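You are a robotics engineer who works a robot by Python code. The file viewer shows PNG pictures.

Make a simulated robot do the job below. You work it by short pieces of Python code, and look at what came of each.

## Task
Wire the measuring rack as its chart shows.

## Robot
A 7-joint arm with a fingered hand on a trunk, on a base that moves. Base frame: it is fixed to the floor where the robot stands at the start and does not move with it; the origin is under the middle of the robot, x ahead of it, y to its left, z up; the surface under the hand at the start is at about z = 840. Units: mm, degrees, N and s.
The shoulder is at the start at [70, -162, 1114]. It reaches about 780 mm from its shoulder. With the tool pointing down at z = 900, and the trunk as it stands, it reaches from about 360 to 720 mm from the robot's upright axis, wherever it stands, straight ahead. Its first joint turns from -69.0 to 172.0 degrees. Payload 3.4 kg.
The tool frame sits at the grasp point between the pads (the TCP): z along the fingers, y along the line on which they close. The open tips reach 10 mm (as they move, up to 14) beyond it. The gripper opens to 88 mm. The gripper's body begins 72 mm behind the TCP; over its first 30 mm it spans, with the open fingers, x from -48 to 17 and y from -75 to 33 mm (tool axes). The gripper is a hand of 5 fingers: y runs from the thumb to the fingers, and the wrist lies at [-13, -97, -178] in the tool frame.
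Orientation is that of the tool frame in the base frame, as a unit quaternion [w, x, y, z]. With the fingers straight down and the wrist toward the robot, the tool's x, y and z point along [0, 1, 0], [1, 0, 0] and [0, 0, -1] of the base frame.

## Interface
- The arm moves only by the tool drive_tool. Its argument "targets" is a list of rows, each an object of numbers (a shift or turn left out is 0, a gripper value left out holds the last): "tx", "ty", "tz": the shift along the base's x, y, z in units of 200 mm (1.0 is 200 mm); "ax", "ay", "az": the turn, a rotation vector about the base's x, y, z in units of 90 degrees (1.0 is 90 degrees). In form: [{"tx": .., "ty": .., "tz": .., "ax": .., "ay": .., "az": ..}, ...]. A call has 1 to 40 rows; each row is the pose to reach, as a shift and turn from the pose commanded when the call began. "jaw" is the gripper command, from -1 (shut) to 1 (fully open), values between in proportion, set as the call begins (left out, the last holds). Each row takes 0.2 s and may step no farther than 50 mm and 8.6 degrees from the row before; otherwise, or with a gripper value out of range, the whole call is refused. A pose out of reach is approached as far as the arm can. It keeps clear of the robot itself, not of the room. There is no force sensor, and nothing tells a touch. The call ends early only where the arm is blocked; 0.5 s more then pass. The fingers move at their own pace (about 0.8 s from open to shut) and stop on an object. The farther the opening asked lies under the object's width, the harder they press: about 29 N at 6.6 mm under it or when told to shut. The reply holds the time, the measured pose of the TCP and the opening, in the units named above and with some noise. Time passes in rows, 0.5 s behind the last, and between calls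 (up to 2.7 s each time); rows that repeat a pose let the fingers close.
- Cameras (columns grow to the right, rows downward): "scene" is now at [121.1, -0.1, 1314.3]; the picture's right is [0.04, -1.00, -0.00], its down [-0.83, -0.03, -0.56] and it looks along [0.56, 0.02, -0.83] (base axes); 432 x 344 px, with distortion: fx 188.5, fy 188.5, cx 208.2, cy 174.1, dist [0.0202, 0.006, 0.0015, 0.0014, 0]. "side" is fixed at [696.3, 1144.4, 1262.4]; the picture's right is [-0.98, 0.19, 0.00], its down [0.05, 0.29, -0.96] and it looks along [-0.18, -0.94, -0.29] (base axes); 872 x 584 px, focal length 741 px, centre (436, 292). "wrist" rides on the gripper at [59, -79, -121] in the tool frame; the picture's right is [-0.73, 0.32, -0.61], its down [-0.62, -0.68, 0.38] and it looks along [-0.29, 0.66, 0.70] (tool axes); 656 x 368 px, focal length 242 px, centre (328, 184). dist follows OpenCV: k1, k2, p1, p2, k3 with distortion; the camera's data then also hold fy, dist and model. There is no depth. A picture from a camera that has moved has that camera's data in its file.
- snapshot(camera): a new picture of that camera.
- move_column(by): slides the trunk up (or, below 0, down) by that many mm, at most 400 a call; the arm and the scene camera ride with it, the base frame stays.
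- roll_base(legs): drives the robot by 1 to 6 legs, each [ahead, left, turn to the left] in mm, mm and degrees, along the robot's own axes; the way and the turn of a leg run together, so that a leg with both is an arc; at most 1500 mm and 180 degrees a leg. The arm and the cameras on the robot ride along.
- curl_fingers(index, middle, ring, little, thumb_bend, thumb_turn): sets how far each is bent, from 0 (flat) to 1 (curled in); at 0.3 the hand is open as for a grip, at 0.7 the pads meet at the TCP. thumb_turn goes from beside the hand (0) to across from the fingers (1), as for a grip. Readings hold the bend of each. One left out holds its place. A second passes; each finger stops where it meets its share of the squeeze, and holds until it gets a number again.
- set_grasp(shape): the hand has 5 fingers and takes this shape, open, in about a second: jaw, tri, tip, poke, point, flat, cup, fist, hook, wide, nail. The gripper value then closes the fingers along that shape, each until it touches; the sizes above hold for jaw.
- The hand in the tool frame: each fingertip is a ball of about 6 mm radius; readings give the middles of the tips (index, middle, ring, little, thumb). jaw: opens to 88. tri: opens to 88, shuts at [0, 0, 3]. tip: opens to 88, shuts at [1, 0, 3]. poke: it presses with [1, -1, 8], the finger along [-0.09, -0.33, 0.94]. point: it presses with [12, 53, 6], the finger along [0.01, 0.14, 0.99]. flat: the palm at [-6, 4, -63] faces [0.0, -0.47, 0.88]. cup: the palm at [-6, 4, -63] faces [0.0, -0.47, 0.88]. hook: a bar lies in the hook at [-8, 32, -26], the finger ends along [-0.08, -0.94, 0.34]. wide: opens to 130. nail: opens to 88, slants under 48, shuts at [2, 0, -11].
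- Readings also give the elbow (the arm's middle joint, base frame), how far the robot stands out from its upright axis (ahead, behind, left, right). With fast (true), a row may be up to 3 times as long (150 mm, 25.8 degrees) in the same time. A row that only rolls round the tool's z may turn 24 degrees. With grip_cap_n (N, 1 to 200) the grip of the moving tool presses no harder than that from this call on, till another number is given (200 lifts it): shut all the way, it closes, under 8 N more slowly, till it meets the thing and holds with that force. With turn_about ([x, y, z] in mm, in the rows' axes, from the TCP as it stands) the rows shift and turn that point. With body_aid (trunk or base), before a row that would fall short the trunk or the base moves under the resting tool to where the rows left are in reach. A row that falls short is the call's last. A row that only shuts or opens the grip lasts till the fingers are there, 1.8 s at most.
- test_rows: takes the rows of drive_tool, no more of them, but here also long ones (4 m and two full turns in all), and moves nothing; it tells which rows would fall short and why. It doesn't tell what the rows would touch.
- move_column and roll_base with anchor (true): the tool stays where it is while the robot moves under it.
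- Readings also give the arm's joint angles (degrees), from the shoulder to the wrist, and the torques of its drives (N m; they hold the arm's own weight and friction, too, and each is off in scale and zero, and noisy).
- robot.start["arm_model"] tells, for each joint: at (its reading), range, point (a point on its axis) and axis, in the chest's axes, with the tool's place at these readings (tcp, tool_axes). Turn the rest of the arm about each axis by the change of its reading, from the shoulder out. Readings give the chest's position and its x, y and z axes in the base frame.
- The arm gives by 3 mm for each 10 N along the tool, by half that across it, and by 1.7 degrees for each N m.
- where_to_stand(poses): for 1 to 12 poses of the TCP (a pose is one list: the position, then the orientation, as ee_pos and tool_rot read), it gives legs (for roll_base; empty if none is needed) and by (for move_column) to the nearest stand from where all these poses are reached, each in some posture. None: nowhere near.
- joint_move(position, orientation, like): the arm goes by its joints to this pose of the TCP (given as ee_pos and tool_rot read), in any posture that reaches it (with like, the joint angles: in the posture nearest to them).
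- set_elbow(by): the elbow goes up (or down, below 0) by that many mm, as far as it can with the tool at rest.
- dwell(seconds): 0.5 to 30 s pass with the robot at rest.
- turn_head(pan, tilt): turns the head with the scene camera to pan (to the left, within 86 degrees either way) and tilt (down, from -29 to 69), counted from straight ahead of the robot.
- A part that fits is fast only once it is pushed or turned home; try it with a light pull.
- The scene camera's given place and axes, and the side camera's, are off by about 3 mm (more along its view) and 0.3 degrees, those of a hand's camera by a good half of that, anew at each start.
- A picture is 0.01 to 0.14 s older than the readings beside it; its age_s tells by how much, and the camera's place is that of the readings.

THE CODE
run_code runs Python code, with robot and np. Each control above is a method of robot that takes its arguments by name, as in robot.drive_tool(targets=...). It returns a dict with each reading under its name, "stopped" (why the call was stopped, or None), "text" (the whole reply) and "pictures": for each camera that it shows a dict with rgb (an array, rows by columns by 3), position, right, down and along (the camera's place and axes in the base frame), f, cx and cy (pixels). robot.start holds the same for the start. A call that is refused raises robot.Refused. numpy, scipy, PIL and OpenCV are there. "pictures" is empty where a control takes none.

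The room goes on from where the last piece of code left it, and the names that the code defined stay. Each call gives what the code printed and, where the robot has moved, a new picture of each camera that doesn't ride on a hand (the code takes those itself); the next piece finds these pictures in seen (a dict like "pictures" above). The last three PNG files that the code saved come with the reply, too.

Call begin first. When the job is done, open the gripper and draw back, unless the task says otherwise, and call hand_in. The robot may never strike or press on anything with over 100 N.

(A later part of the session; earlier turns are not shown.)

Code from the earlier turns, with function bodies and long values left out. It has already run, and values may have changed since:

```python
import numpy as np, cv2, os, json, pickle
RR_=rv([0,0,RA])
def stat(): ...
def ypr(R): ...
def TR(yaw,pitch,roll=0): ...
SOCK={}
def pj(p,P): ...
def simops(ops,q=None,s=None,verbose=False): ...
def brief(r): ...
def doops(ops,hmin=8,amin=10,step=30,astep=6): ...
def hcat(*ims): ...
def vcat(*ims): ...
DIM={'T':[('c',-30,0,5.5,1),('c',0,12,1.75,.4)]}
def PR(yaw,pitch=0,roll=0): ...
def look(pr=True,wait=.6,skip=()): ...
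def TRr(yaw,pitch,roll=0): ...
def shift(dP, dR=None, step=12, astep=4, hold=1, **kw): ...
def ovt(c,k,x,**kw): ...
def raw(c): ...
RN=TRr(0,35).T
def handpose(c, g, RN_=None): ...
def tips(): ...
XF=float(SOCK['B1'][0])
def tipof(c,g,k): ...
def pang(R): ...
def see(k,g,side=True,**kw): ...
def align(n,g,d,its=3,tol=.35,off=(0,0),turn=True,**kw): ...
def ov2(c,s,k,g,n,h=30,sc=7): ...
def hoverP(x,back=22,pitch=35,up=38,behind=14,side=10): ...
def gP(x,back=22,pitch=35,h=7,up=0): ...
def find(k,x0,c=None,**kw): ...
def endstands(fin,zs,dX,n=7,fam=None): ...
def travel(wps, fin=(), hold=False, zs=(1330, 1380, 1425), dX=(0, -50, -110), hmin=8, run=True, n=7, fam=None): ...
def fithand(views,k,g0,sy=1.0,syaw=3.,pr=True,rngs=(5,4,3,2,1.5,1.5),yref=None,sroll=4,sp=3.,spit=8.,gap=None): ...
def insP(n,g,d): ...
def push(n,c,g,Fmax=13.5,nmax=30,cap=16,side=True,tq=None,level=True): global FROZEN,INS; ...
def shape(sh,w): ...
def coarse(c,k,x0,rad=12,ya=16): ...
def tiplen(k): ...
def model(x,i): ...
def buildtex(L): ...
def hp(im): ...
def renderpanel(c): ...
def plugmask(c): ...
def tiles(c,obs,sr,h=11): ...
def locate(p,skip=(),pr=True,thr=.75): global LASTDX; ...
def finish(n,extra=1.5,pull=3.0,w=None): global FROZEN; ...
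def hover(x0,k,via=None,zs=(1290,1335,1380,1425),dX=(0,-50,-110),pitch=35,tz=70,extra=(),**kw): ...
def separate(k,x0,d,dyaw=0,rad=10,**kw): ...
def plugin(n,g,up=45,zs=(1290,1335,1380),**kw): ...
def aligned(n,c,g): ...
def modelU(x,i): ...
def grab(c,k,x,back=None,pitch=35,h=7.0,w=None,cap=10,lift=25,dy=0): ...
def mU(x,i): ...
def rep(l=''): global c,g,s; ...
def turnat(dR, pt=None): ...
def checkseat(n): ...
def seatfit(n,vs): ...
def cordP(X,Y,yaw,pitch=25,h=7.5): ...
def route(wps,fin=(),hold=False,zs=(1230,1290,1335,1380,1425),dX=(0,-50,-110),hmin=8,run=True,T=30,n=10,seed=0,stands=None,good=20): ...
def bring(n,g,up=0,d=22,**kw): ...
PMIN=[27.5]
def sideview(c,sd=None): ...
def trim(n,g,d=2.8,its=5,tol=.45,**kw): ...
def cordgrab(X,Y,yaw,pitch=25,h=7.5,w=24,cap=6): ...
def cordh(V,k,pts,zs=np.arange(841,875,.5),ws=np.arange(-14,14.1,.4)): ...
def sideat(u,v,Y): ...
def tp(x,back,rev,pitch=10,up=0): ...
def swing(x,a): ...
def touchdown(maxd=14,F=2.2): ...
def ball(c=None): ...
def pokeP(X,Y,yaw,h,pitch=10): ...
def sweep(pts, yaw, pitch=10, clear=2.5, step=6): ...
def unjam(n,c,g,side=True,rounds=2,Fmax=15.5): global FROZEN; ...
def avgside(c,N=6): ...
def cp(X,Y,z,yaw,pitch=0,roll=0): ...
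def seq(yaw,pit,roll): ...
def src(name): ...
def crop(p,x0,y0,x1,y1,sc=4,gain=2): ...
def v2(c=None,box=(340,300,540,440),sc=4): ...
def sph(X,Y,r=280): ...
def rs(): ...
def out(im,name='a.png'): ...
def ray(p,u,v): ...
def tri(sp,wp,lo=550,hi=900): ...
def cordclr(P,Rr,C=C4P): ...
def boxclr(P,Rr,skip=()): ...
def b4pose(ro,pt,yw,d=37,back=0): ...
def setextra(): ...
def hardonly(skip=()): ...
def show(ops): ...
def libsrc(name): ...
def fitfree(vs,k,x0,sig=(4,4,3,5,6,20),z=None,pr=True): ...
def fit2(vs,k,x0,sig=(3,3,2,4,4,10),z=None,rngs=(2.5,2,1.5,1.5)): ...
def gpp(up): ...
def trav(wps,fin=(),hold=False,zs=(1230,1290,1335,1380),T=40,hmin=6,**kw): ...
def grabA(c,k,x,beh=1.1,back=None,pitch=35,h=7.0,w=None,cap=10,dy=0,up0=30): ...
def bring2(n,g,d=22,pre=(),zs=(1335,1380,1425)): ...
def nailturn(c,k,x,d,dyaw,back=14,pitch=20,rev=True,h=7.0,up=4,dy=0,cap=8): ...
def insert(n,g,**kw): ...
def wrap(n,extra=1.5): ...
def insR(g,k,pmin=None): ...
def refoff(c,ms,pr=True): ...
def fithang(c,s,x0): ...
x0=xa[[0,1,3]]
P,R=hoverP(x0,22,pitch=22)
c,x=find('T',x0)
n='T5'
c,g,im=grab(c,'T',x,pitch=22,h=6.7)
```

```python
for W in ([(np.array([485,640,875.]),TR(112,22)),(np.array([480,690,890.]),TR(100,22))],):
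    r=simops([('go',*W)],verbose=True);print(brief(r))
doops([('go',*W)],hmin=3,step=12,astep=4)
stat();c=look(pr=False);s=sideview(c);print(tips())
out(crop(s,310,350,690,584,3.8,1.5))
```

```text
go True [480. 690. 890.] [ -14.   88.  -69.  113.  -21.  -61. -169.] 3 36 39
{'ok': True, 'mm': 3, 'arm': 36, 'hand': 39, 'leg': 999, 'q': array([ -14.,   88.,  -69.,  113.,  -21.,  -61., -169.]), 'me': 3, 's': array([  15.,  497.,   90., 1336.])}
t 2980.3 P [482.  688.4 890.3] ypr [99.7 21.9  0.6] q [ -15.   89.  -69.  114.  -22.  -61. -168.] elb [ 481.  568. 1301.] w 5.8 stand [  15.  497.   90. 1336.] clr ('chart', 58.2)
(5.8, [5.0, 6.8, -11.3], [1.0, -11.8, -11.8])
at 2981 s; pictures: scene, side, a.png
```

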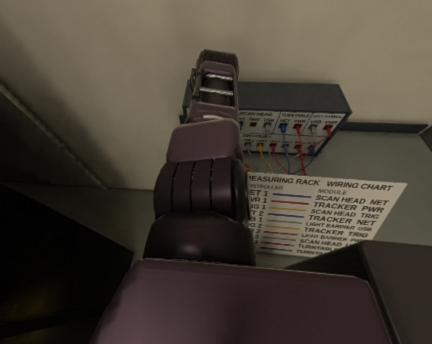

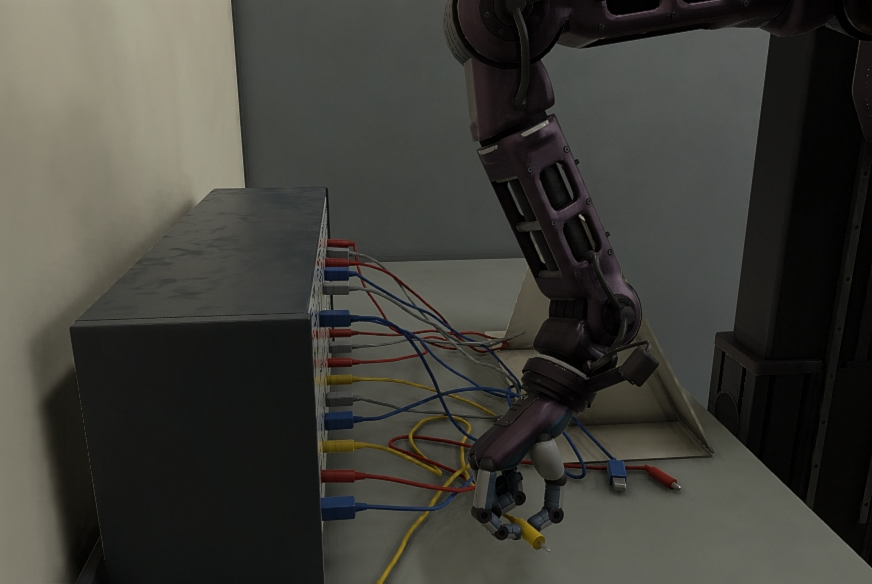

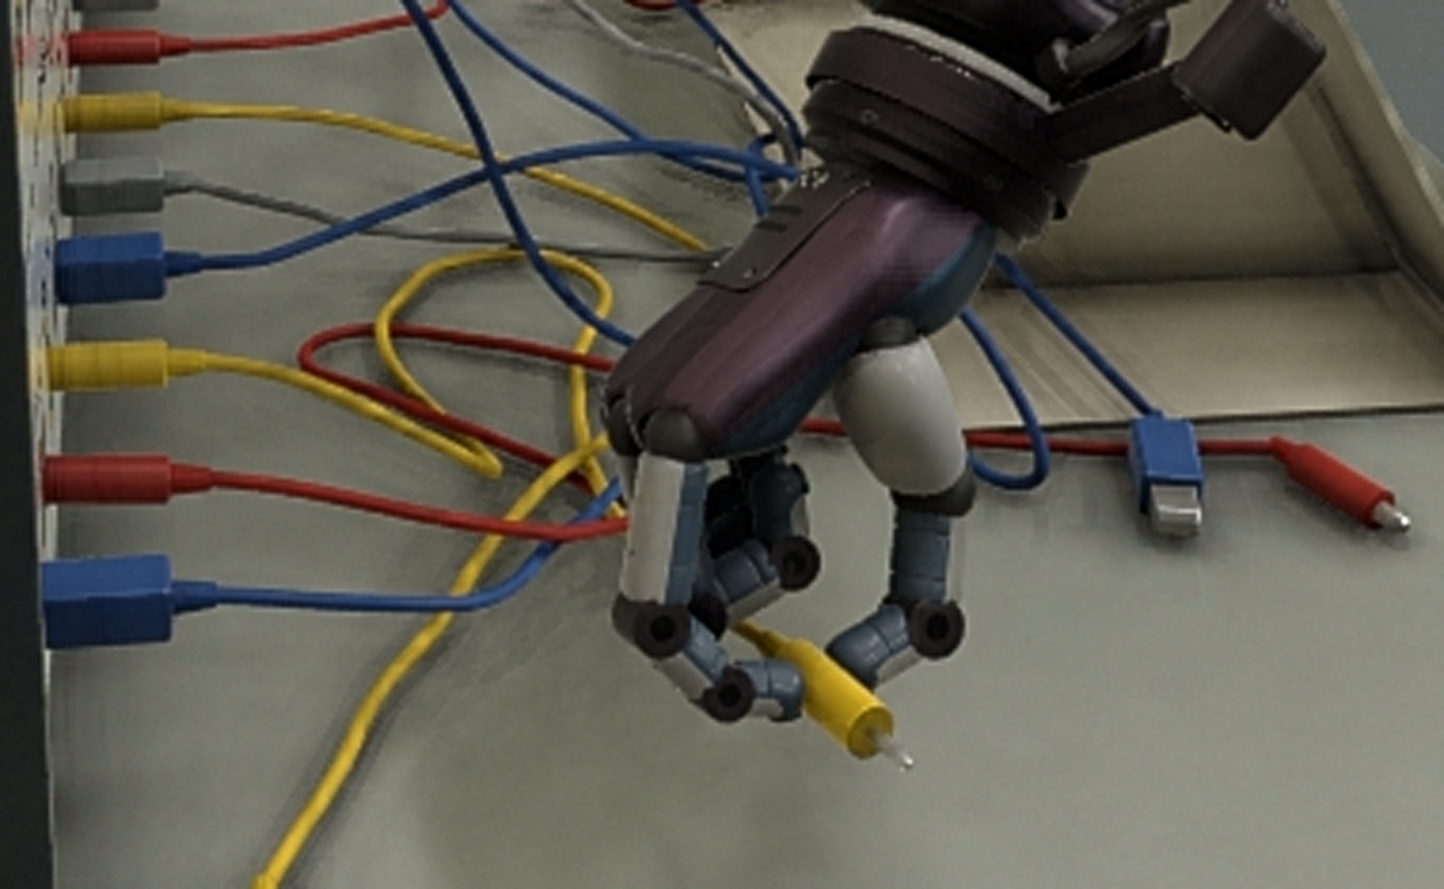

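```python
ops=[('go',(np.array([490,660,920.]),TR(88,22))),('anchor',-30,560),('anchor',-70,620),('go',(np.array([490,660,960.]),TR(60,24))),('acol',1400),('go',(np.array([500,630,1010.]),TR(30,26)))]
r=simops(ops,verbose=True);print(brief(r))
if r['ok'] and r['arm']>15 and r['leg']>40:
    doops(ops,hmin=3,step=15,astep=4)
    stat();c,s,g=see('T',g,rngs=(5,4,3,2,1.5));print(tips(),g.round(1))
    out(hcat(crop(s,310,250,690,584,2.8,1.5),ov2(c,s,'T',g,n)))
```

```text
go True [490. 660. 920.] [ -16.   93.  -70.  120.  -14.  -67. -161.] 7 49 77
   anchor True [490. 660. 920.] [ -22.   95.  -78.  112.  -27.  -62. -144.] 7 49 77
   anchor True [490. 660. 920.] [ -27.   93.  -85.  101.  -38.  -61. -128.] 7 49 77
   go True [490. 660. 960.] [ -24.  102.  -82.  115.  -11.  -58. -125.] 7 49 77
   acol True [490. 660. 960.] [ -22.   90.  -78.  104.   -8.  -57. -131.] 7 49 77
   go True [ 500.  630. 1010.] [ -21.  100.  -77.  111.   20.  -52. -125.] 7 49 77
{'ok': True, 'mm': 7, 'arm': 49, 'hand': 77, 'leg': 53, 'q': array([ -21.,  100.,  -77.,  111.,   20.,  -52., -125.]), 'me': 29, 's': array([ -70.,  620.,   90., 1400.])}
t 2991.9 P [ 499.2  629.6 1009.6] ypr [30.1 26.2 -0.1] q [ -20.  101.  -77.  113.   20.  -53. -124.] elb [ 399.  704. 1423.] w 5.8 stand [ -69.  622.   90. 1398.] clr ('chart', 138.4)
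(5.8, [5.0, 6.8, -11.3], [1.1, -10.9, -11.0]) [22.2 -4.9 -2.5  8.6 17.2  0.1]
at 2992 s; pictures: scene, side, a.png
```

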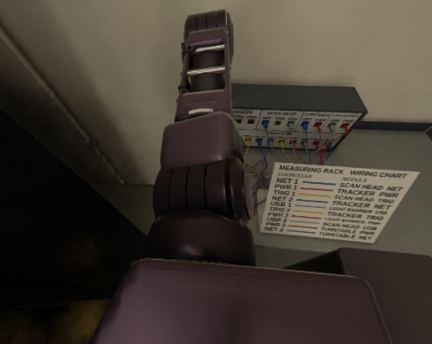

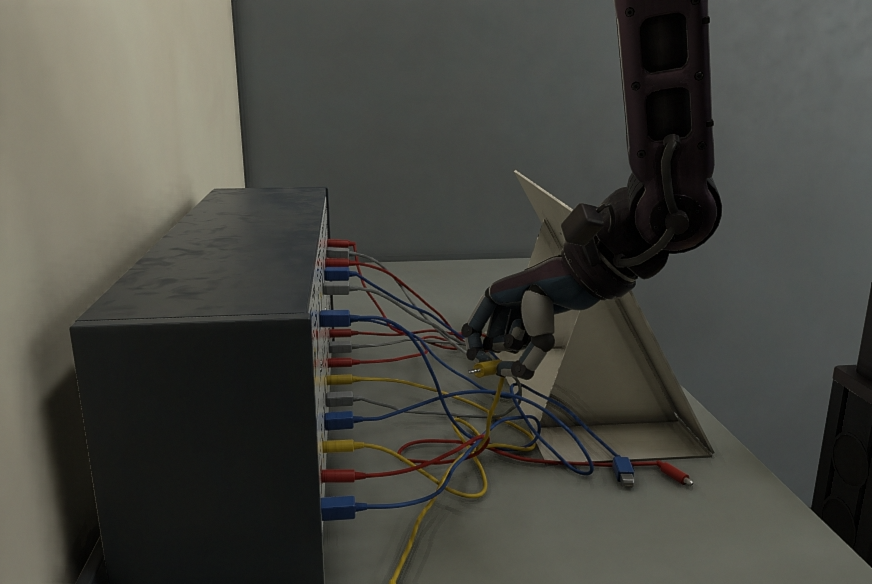

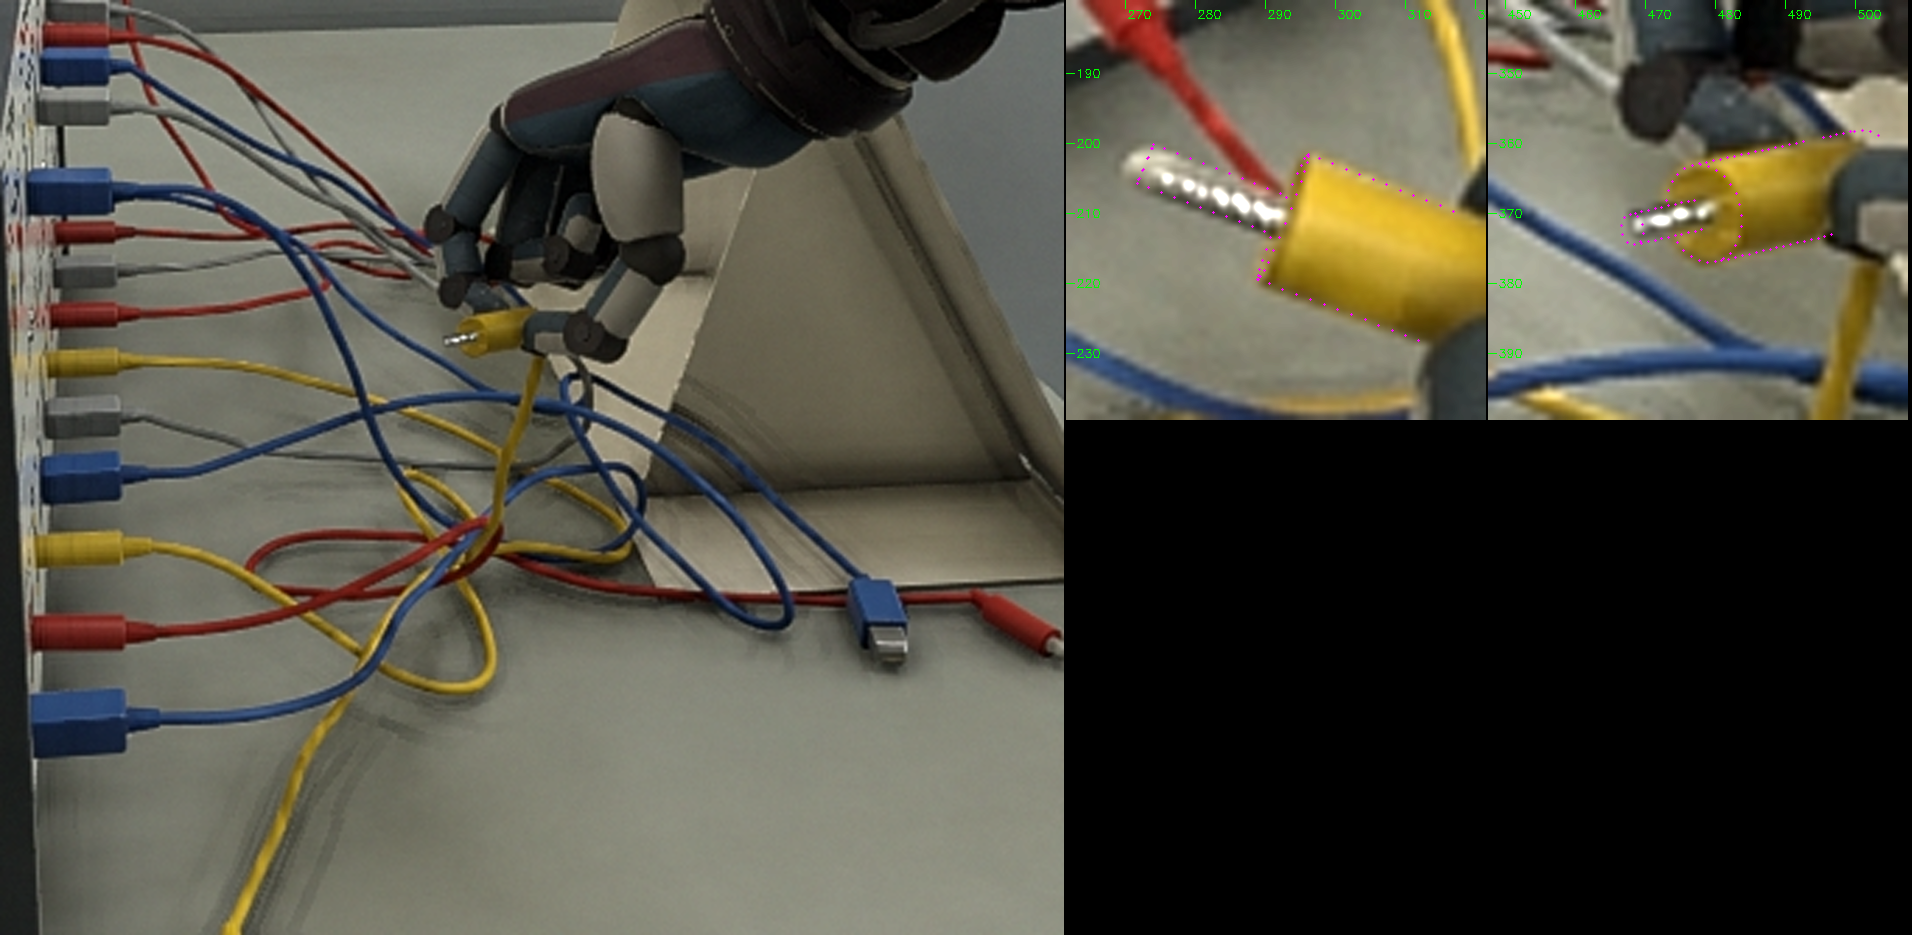

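```python
PMIN[0]=16.5
P,R=insP(n,g,22);print(P,ypr(R))
ops=trav([(np.array([495,560,1040.]),TR(15,24)),(np.array([500,490,1055.]),TR(0,22)),(np.array([530,425,1055.]),R)],[(P,R),insP(n,g,-14)],hold=True,zs=(1380,1425))
stat();c,s,g=see('T',g,rngs=(5,4,3,2,1.5));print(tips(),g.round(1))
out(hcat(crop(s,310,200,690,584,2.5,1.5),ov2(c,s,'T',g,n)))
```

```text
[ 590.84  419.68 1004.73] [-8.22 17.98  0.  ]
no travel
Traceback (most recent call last):
  File "code360", line 3, in <module>
    ops=trav([(np.array([495,560,1040.]),TR(15,24)),(np.array([500,490,1055.]),TR(0,22)),(np.array([530,425,1055.]),R)],[(P,R),insP(n,g,-14)],hold=True,zs=(1380,1425))
  File "code296", line 6, in trav
    print(e);ops=route(wps,fin,hold=hold,zs=zs,run=False,T=T,hmin=hmin,seed=attempt,**kw)
                 ~~~~~^^^^^^^^^^^^^^^^^^^^^^^^^^^^^^^^^^^^^^^^^^^^^^^^^^^^^^^^^^^^^^^^^^^
Abort: no route
at 2992 s; pictures: none, as the robot has not moved
```

```python
print(endstands([insP(n,g,22),insP(n,g,-14)],(1380,1425),(0,-50),n=6))
for Yb in (530,495,460):
  for yw in (-8,-3,2):
    g2=g.copy();g2[3]=-yw
    ops=[('go',(np.array([495,560,1040.]),TR(15,24))),('acol',1425),('anchor',-40,560),('anchor',-5 if Yb>500 else 15,Yb),('go',(np.array([500,490,1055.]),TR(0,22)),(np.array([530,425,1055.]),insP(n,g2,22)[1]))]
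    r=simops(ops);r1=simops([('go',insP(n,g2,22))],q=r['q'],s=r['s']);r2=simops([('go',insP(n,g2,-14))],q=r1['q'],s=r['s'])
    print(Yb,yw,[(a['ok'],a['mm'],a['arm'],a['hand']) for a in (r,r1,r2)],r2['q'])
```

```text
[(np.float64(24.871300479978036), -75, 564, 1425), (np.float64(20.604633813311366), -45, 599, 1425), (np.float64(20.578699520021964), -65, 669, 1380), (np.float64(15.337967146644703), -95, 599, 1380), (np.float64(12.371300479978036), -55, 529, 1380), (np.float64(10.404633813311367), -25, 564, 1380)]
530 -8 [(True, 19, 105, 60), (True, 6, 88, 13), (False, 1, 72, 9)] [ -15.   91.  -92.   77.   93.  -23. -171.]
530 -3 [(True, 19, 102, 60), (True, 15, 94, 13), (False, 1, 73, 8)] [ -30.   91.  -78.   77.   90.  -20. -171.]
530 2 [(True, 19, 99, 60), (True, 26, 101, 10), (True, 1, 72, 6)] [ -30.   91.  -80.   76.   86.  -18. -171.]
495 -8 [(True, 10, 105, 60), (True, 15, 88, 13), (False, 1, 63, 10)] [ -17.   93.  -83.   81.   93.  -30. -171.]
495 -3 [(True, 10, 102, 60), (True, 21, 94, 13), (True, 4, 67, 7)] [ -25.   94.  -77.   82.   87.  -27. -168.]
495 2 [(True, 10, 99, 60), (True, 28, 101, 10), (True, 11, 72, 6)] [ -26.   94.  -77.   84.   76.  -25. -161.]
460 -8 [(True, 5, 105, 60), (True, 13, 88, 13), (False, 1, 63, 10)] [ -15.   94.  -78.   81.   92.  -37. -171.]
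460 -3 [(True, 5, 102, 60), (True, 17, 94, 13), (True, 3, 67, 8)] [ -21.   94.  -74.   83.   86.  -34. -169.]
460 2 [(True, 5, 99, 60), (True, 22, 101, 10), (True, 7, 72, 6)] [ -22.   95.  -74.   85.   78.  -31. -165.]
at 2992 s; pictures: none, as the robot has not moved
```

```python
YMIN=[-3]
def insR(g,k,pmin=None):
    pmin=pmin or PMIN[0];Rp=RN@PR(g[3],g[4],g[5] if k in 'NU' else 0);R=Rp.T
    a=ypr(RR_@R);yaw=np.clip(a[0],YMIN[0],12);pit=max(a[1],pmin)
    return TRr(yaw,pit,a[2] if k in'NU' else 0)
PMIN[0]=19
ops=[('go',(np.array([510,570,1030.]),TR(15,24))),('acol',1425),('anchor',-40,570),('go',(np.array([510,520,1050.]),TR(5,23))),('anchor',5,505),('go',(np.array([510,480,1055.]),TR(0,22)),(np.array([540,425,1055.]),insP(n,g,22)[1]))]
r=simops(ops,verbose=True);print(brief(r))
doops(ops,hmin=3,step=15,astep=4)
stat();c,s,g=see('T',g,rngs=(5,4,3,2,1.5));print(tips(),g.round(1))
out(hcat(crop(s,310,200,690,584,2.5,1.5),ov2(c,s,'T',g,n)))
```

```text
go True [ 510.  570. 1030.] [ -23.  104.  -83.  108.   29.  -37. -120.] 33 125 80
   acol True [ 510.  570. 1030.] [ -23.   99.  -80.  104.   31.  -39. -122.] 33 125 80
   anchor True [ 510.  570. 1030.] [ -20.  100.  -73.  111.   39.  -50. -129.] 31 125 80
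   go True [ 510.  520. 1050.] [ -22.  104.  -79.  111.   44.  -39. -125.] 31 116 73
   anchor True [ 510.  520. 1050.] [ -18.  103.  -68.  120.   52.  -55. -128.] 24 116 73
   go True [ 540.  425. 1055.] [ -24.  105.  -82.  110.   53.  -29. -128.] 24 104 67
{'ok': True, 'mm': 24, 'arm': 104, 'hand': 67, 'leg': 57, 'q': array([ -24.,  105.,  -82.,  110.,   53.,  -29., -128.]), 'me': 34, 's': array([   5.,  505.,   90., 1425.])}
t 3002.3 P [ 539.9  426.5 1055.8] ypr [-3. 19.  0.] q [ -25.  106.  -81.  111.   51.  -29. -127.] elb [ 468.  602. 1472.] w 4.9 stand [   5.  504.   90. 1424.] clr ('chart', 112.5)
(4.8, [5.6, 7.1, -10.9], [0.3, -11.8, -11.7]) [21.8 -5.4 -2.5  8.3 15.7  0.1]
at 3003 s; pictures: scene, side, a.png
```

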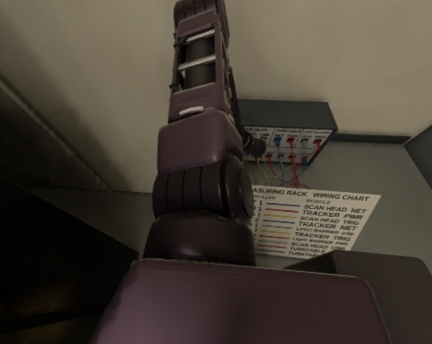

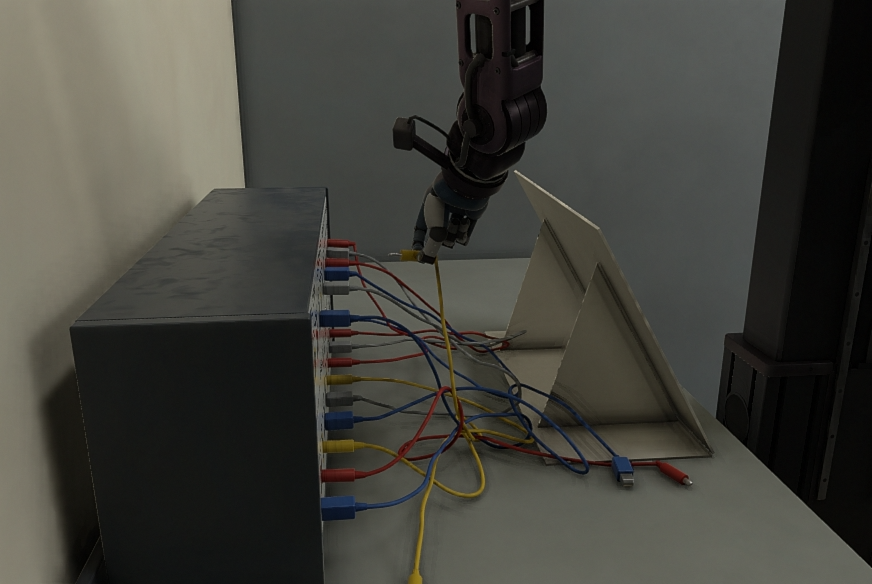

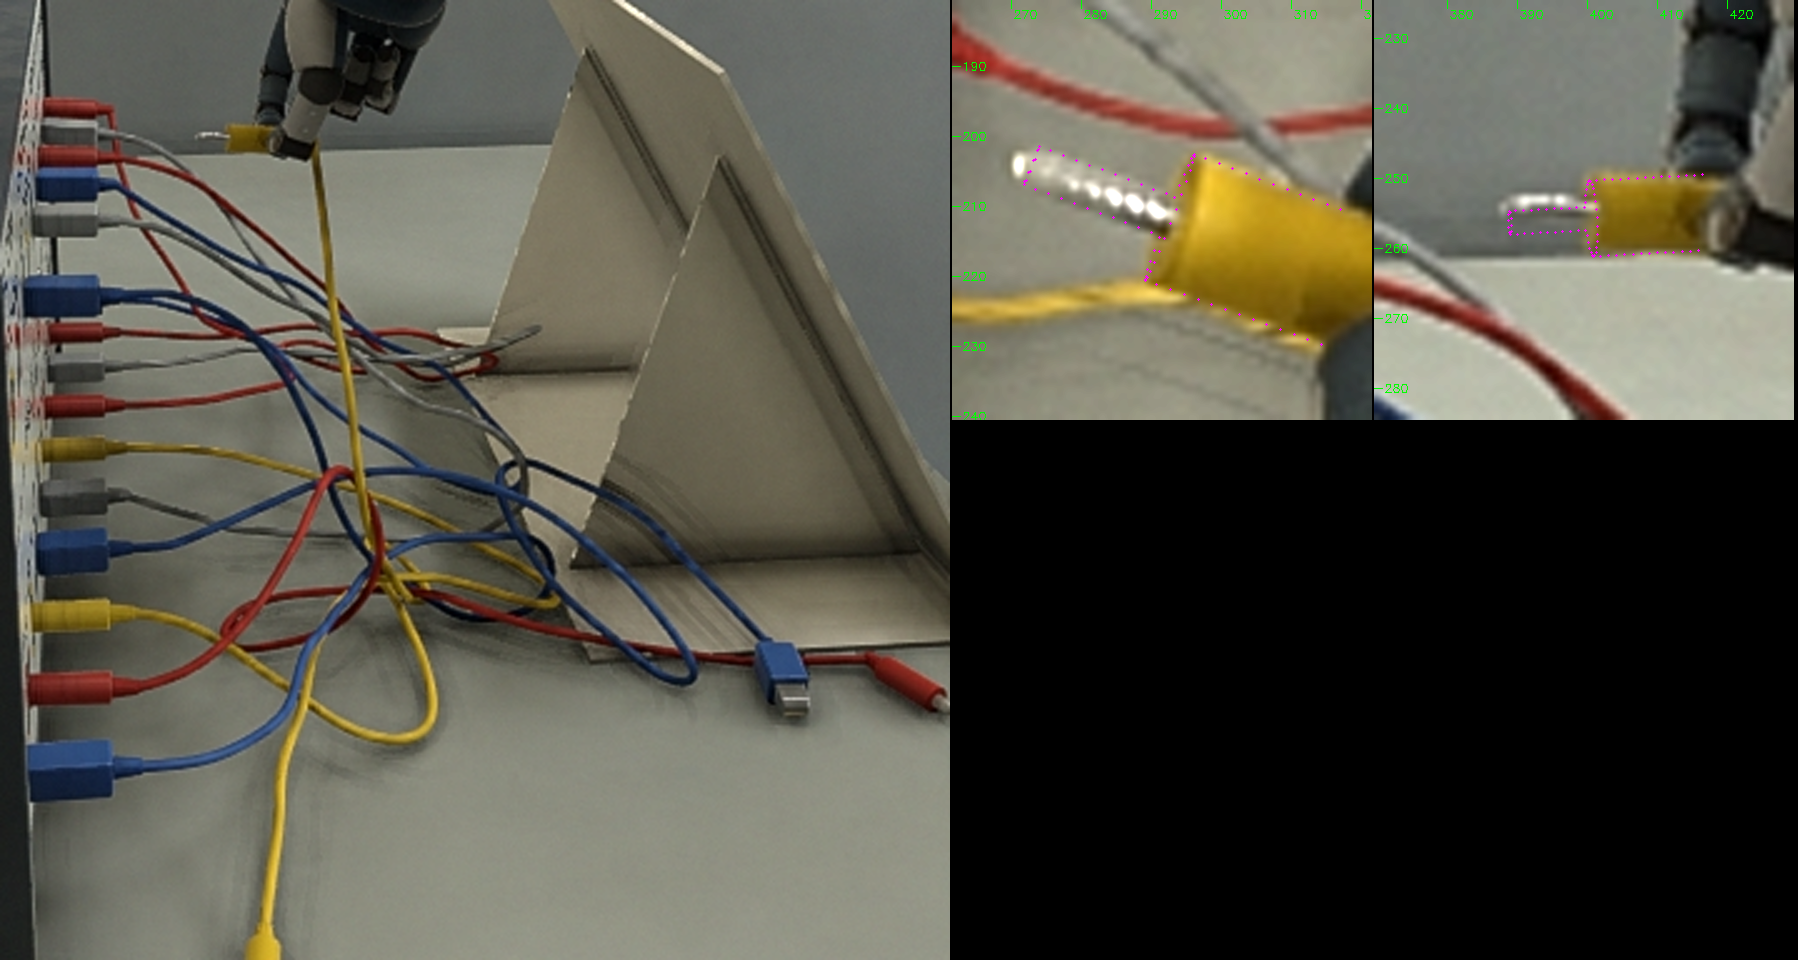

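```python
r=simops([('go',insP(n,g,22)),('go',insP(n,g,-14))],verbose=True)
doops([('go',insP(n,g,22))],hmin=3,step=10,astep=4)
c,s,g=see('T',g,rngs=(5,4,3,2,1.5));print(g.round(1),tips())
c,s,g=align(n,g,12,its=2);print(tips());stat()
out(hcat(crop(s,310,200,690,584,2,1.5),ov2(c,s,'T',g,n)))
```

```text
go True [ 592.  416. 1004.] [ -29.   95.  -75.   89.   70.  -27. -149.] 23 96 11
   go True [ 628.  416. 1004.] [ -29.   93.  -74.   79.   87.  -25. -168.] 4 68 6
[22.1 -4.7 -3.1  6.5 16.9  0.1] (4.8, [5.6, 7.1, -10.9], [1.7, -11.0, -12.2])
T5 tip [-11.3  -0.    0.1] ang [1.8 2.3 1.4] g [22.6 -4.2 -3.2  5.  18.1  0.1] loc 54 cam gap 24.8
(4.9, [5.6, 7.1, -10.9], [1.7, -11.0, -12.2])
t 3008.7 P [ 601.   418.1 1004.5] ypr [-2.9 19.4  0.1] q [ -28.   95.  -76.   88.   74.  -26. -153.] elb [ 472.  579. 1419.] w 4.9 stand [   5.  504.   90. 1424.] clr ('rack', 90.2)
at 3009 s; pictures: scene, side, a.png
```

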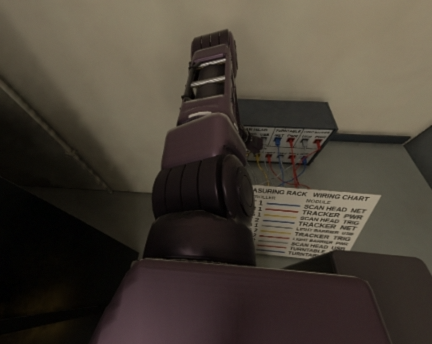

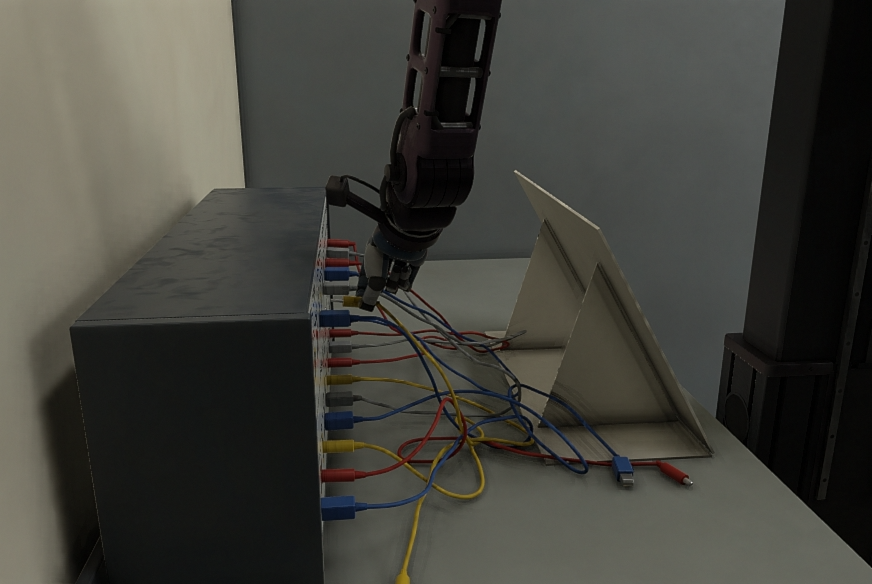

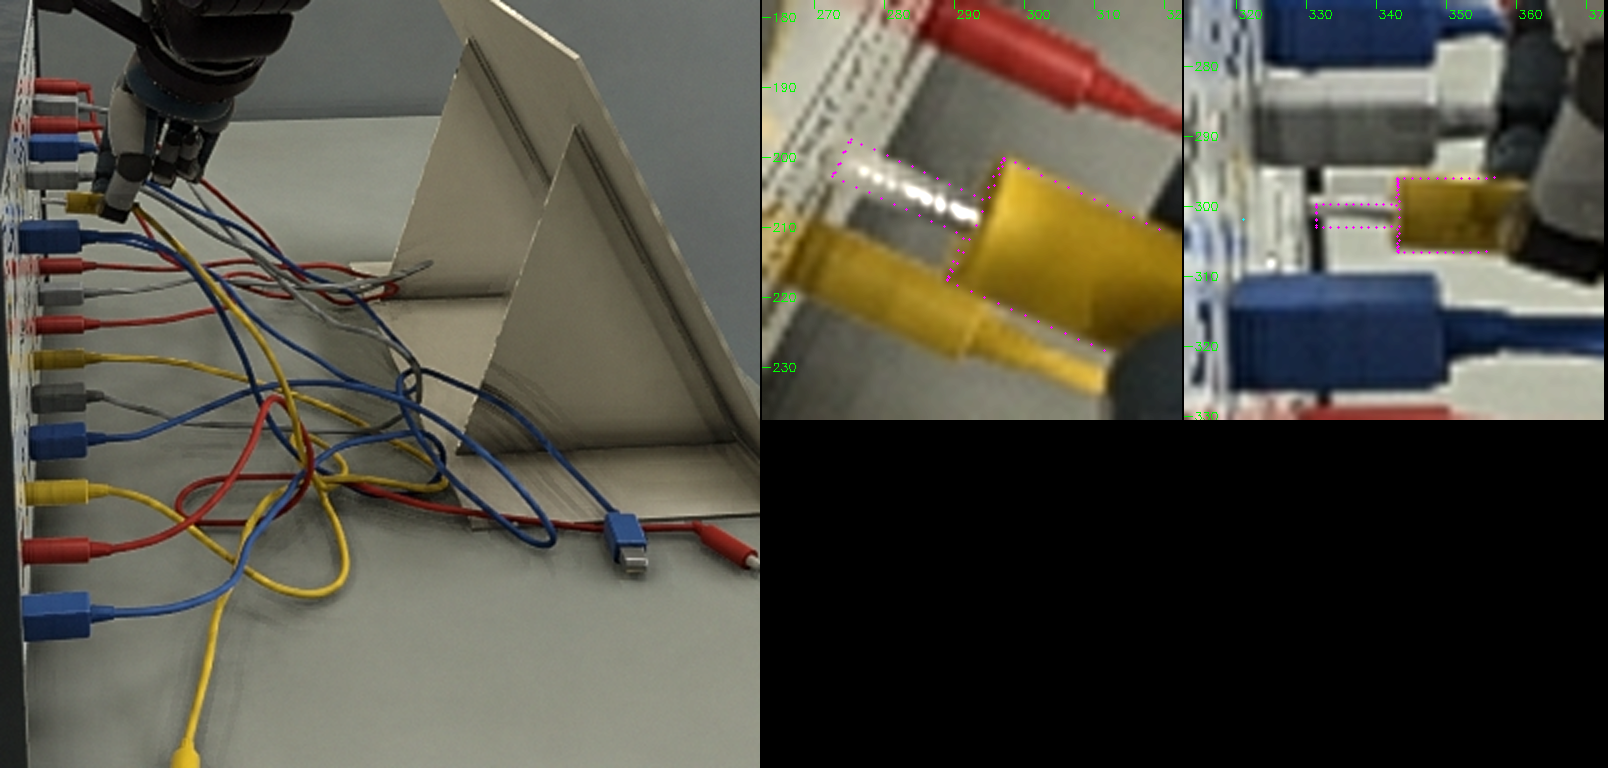

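```python
c,s,g=align(n,g,3.2,its=4);c,s,g=trim(n,g)
i0=ov2(c,s,'T',g,n);ok=aligned(n,c,g);print('aligned',ok,tips());res=None
if ok: c,s,g,res=push(n,c,g)
if res=='force': c,s,g,res=unjam(n,c,g)
print(res,tips());stat();out(vcat(i0,ov2(c,s,'T',g,n)))
```

```text
T5 tip [-3.8 -0.3 -0.2] ang [2.3 3.2 1.7] g [22.7 -4.3 -3.5  5.5 19.5  0.1] loc 26 cam gap 16.1
  e [[0.9, 0.3, 0.3], [0.9, 0.4, 0.4]] 25
aligned True (4.9, [5.6, 7.1, -10.9], [1.7, -11.0, -12.2])
-3.7(0,0,0) -1.0(-0,0,0) -1.9(3,-0,-1) -0.9(4,-0,-1) -0.6(6,0,-1)
push: miss F [ 5.8  0.5 -0.6] ang [6.7 7.3 3. ] g [21.8 -4.6 -3.6 10.5 23.4  0.1] gap 12.0 fingers -34.2
miss (4.8, [5.6, 7.1, -10.9], [1.7, -11.0, -12.2])
t 3017.4 P [ 614.9  417.6 1003.2] ypr [-2.8 18.8  0.3] q [ -28.   94.  -76.   84.   81.  -25. -162.] elb [ 473.  577. 1412.] w 4.8 stand [   4.  503.   90. 1422.] clr ('rack', 78.7)
at 3017 s; pictures: scene, side, a.png
```

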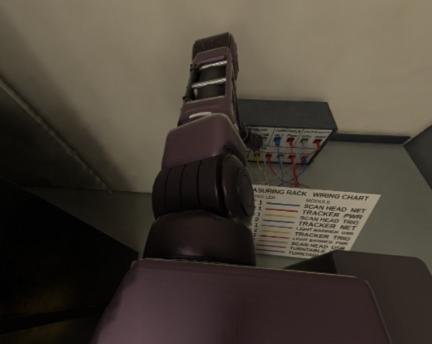

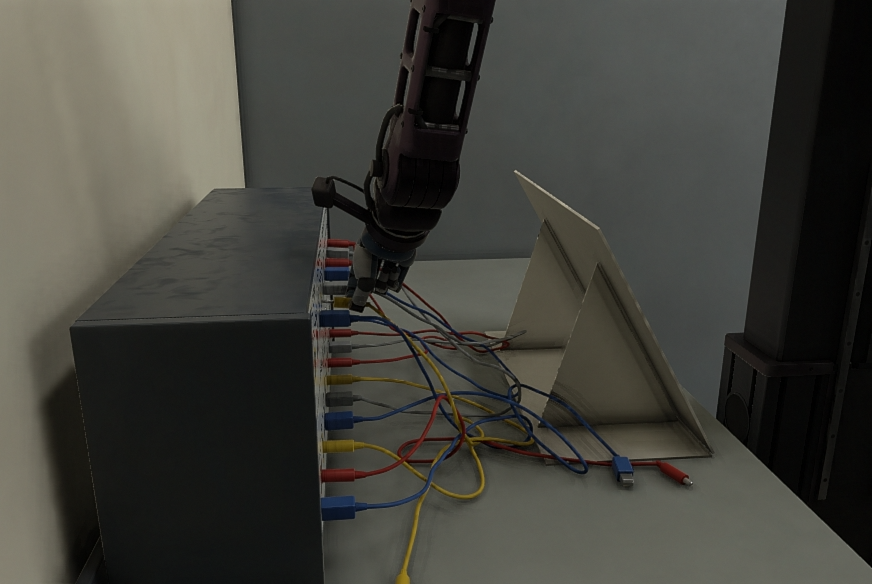

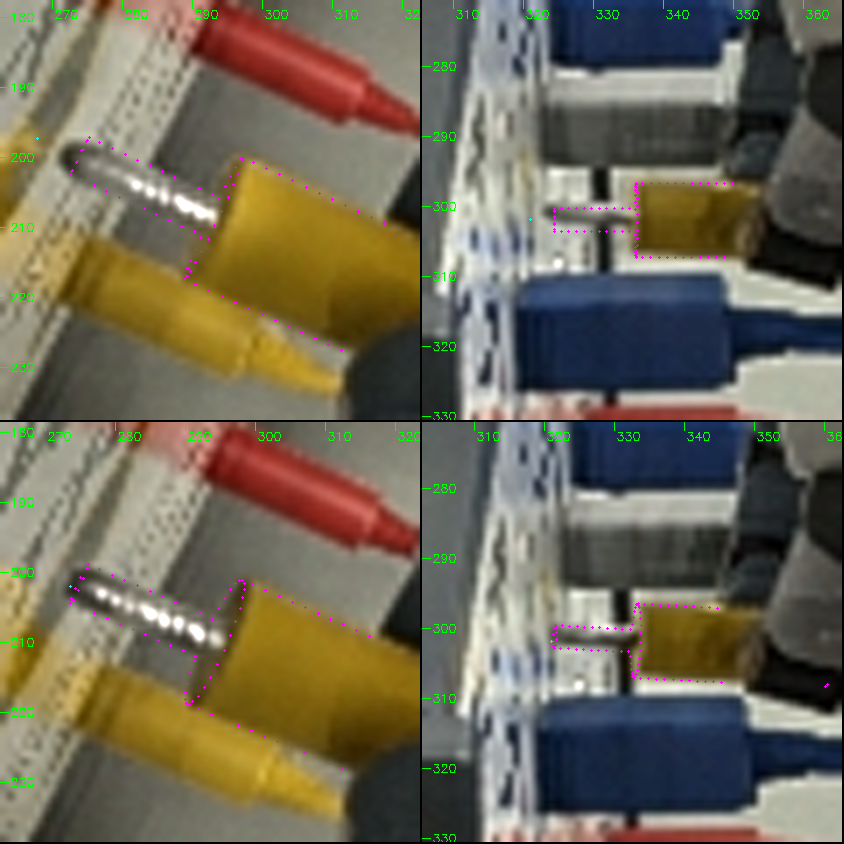

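```python
shift([-5,0,0],step=3);shift([-12,0,0],step=6)
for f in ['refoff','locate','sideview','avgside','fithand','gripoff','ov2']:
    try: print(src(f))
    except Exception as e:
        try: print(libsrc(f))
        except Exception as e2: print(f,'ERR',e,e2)
print(DIM['T'])
c=look();s=avgside(c,8)
g=fithand([(c,c),(c,s)],'T',g,pr=True,sy=1.5,syaw=4,rngs=(3,2,1.5,1.5));print((tipof(c,g,'T')-SOCK[n]).round(1),pang(handpose(c,g)[1]).round(1),tips())
out(vcat(hcat(crop(c,0,0,656,368,1.3,1.5),crop(c,220,160,340,250,5,1.5)),ov2(c,s,'T',g,n)))
```

```text
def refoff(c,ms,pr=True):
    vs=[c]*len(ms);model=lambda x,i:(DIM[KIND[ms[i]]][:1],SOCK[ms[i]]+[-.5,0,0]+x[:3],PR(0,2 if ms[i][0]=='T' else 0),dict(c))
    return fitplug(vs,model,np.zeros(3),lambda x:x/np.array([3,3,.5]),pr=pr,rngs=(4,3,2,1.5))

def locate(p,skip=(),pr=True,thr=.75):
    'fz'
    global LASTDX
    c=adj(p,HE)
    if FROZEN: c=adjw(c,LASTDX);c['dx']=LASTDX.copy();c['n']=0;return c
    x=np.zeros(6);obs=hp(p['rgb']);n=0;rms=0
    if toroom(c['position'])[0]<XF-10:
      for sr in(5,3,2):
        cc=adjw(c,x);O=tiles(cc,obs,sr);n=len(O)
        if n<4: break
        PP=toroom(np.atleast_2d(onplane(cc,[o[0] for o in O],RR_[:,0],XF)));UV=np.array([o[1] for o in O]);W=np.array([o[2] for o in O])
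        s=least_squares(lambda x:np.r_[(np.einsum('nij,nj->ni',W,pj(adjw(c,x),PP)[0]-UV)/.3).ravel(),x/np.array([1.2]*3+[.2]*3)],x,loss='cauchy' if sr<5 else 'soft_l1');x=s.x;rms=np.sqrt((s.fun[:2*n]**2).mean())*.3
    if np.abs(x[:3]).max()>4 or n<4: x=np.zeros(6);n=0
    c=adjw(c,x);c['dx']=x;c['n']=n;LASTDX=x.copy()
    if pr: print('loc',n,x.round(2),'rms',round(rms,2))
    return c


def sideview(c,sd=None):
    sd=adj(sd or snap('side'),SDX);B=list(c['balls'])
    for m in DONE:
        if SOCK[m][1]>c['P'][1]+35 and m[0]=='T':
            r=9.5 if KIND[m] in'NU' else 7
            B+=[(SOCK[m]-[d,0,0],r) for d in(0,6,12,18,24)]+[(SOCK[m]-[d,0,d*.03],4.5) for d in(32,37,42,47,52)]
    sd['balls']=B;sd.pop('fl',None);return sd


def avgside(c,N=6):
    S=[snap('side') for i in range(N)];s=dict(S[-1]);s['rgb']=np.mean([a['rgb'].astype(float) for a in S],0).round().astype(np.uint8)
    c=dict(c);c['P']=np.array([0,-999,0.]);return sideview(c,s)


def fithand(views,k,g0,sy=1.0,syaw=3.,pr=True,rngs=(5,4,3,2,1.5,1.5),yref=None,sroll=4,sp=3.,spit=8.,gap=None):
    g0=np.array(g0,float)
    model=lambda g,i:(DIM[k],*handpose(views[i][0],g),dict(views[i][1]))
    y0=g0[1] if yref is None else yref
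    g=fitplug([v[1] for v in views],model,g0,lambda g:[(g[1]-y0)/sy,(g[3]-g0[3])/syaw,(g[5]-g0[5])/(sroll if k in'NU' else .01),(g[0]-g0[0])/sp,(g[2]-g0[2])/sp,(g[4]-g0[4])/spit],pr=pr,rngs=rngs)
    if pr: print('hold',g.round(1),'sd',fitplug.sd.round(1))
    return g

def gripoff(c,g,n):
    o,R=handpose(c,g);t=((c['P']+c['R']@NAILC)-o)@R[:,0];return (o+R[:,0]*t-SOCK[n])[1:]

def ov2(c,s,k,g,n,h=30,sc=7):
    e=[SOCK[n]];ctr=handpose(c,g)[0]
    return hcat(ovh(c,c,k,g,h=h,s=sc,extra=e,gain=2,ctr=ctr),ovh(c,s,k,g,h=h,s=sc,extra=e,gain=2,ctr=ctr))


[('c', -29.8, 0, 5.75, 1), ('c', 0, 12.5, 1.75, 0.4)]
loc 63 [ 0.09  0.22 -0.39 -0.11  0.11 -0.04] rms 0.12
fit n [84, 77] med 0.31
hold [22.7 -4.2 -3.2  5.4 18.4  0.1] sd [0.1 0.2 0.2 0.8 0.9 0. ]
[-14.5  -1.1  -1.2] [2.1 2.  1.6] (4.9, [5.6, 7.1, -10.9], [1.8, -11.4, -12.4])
at 3020 s; pictures: scene, side, a.png
```

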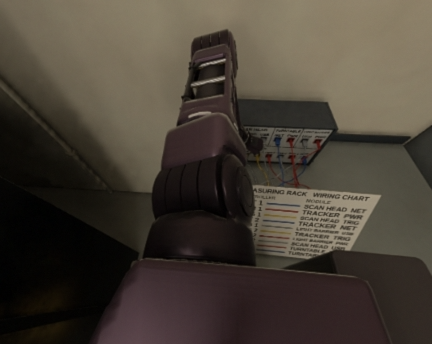

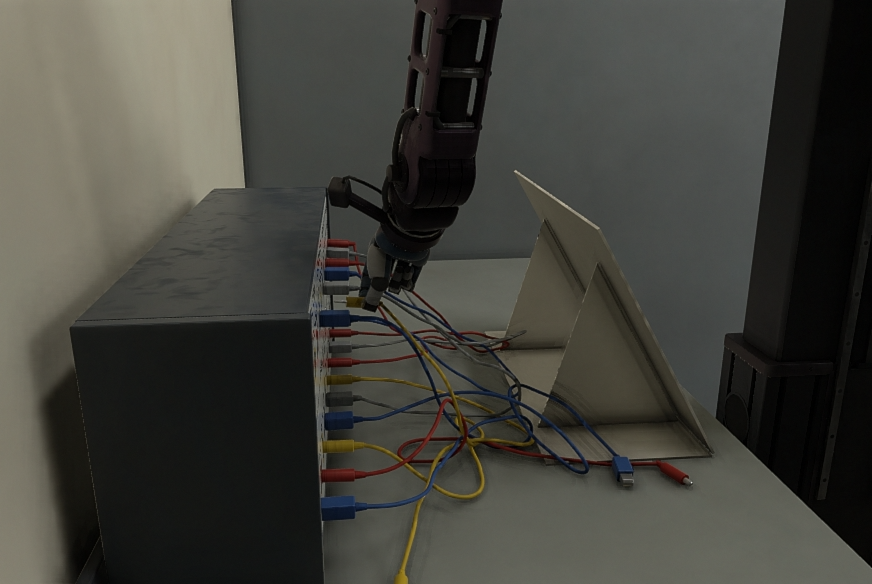

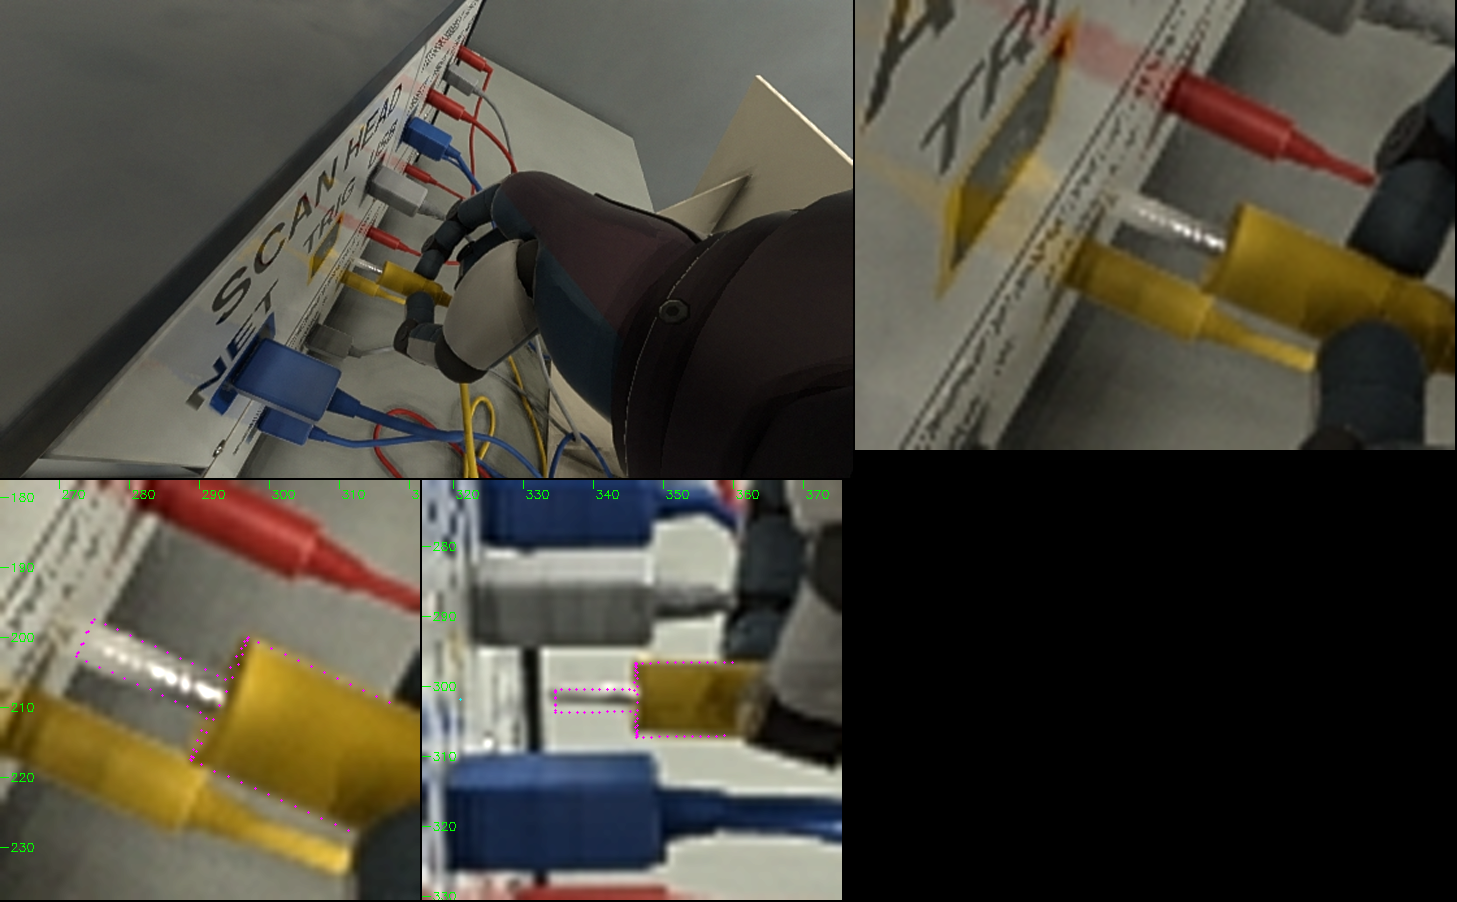

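```python
print(pj(c,SOCK['T5'])[0], pj(s,SOCK['T5'])[0], pj(s,SOCK['T4']-[28,0,0])[0],pj(s,SOCK['T6']-[28,0,0])[0])
for ms in (['T4'],['T6'],['T7'],['B6'],['B7'],['T4','T6','T7']): print(ms,refoff(c,ms,pr=False).round(2))
# rectified panel view round T5
def panelview(p,Y0,z0,h=22,s=14):
    Z,Y=np.meshgrid(z0+h-(np.arange(2*h*s)+.5)/s,Y0+h-(np.arange(2*h*s)+.5)/s,indexing='ij')
    uv,d=pj(p,np.stack([np.full_like(Y,XF),Y,Z],-1));im=cv2.remap(p['rgb'],uv[...,0].astype(np.float32),uv[...,1].astype(np.float32),cv2.INTER_CUBIC)
    im=np.clip(im*1.6,0,255).astype(np.uint8);m=h*s
    for r in (2.5,11,13): cv2.rectangle(im,(int(m-r*s),int(m-r*s)),(int(m+r*s),int(m+r*s)),(255,0,255),1)
    return im
im0=panelview(c,*SOCK['T5'][1:])
shift([-25,0,0],step=8);c2=look();im1=panelview(c2,*SOCK['T5'][1:])
for ms in (['T4'],['T6'],['T7']): print(ms,refoff(c2,ms,pr=False).round(2))
out(hcat(im0,im1))
```

```text
[250.42 189.8 ] [320.95 301.9 ] [347.29 317.16] [346.77 286.74]
['T4'] [-0.13  0.08 -1.01]
['T6'] [-0.15  8.13  7.87]
['T7'] [0.11 6.91 4.53]
['B6'] [ 0.39 -0.75 -0.28]
['B7'] [ 0.17 -0.85 -0.07]
['T4', 'T6', 'T7'] [-0.38  0.21 -0.11]
loc 139 [ 0.85  0.53  0.21 -0.22  0.06 -0.12] rms 0.11
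['T4'] [ 0.04  0.14 -0.48]
['T6'] [-0.56  0.46  0.14]
['T7'] [-0.5  -0.98 -0.45]
at 3022 s; pictures: scene, side, a.png
```

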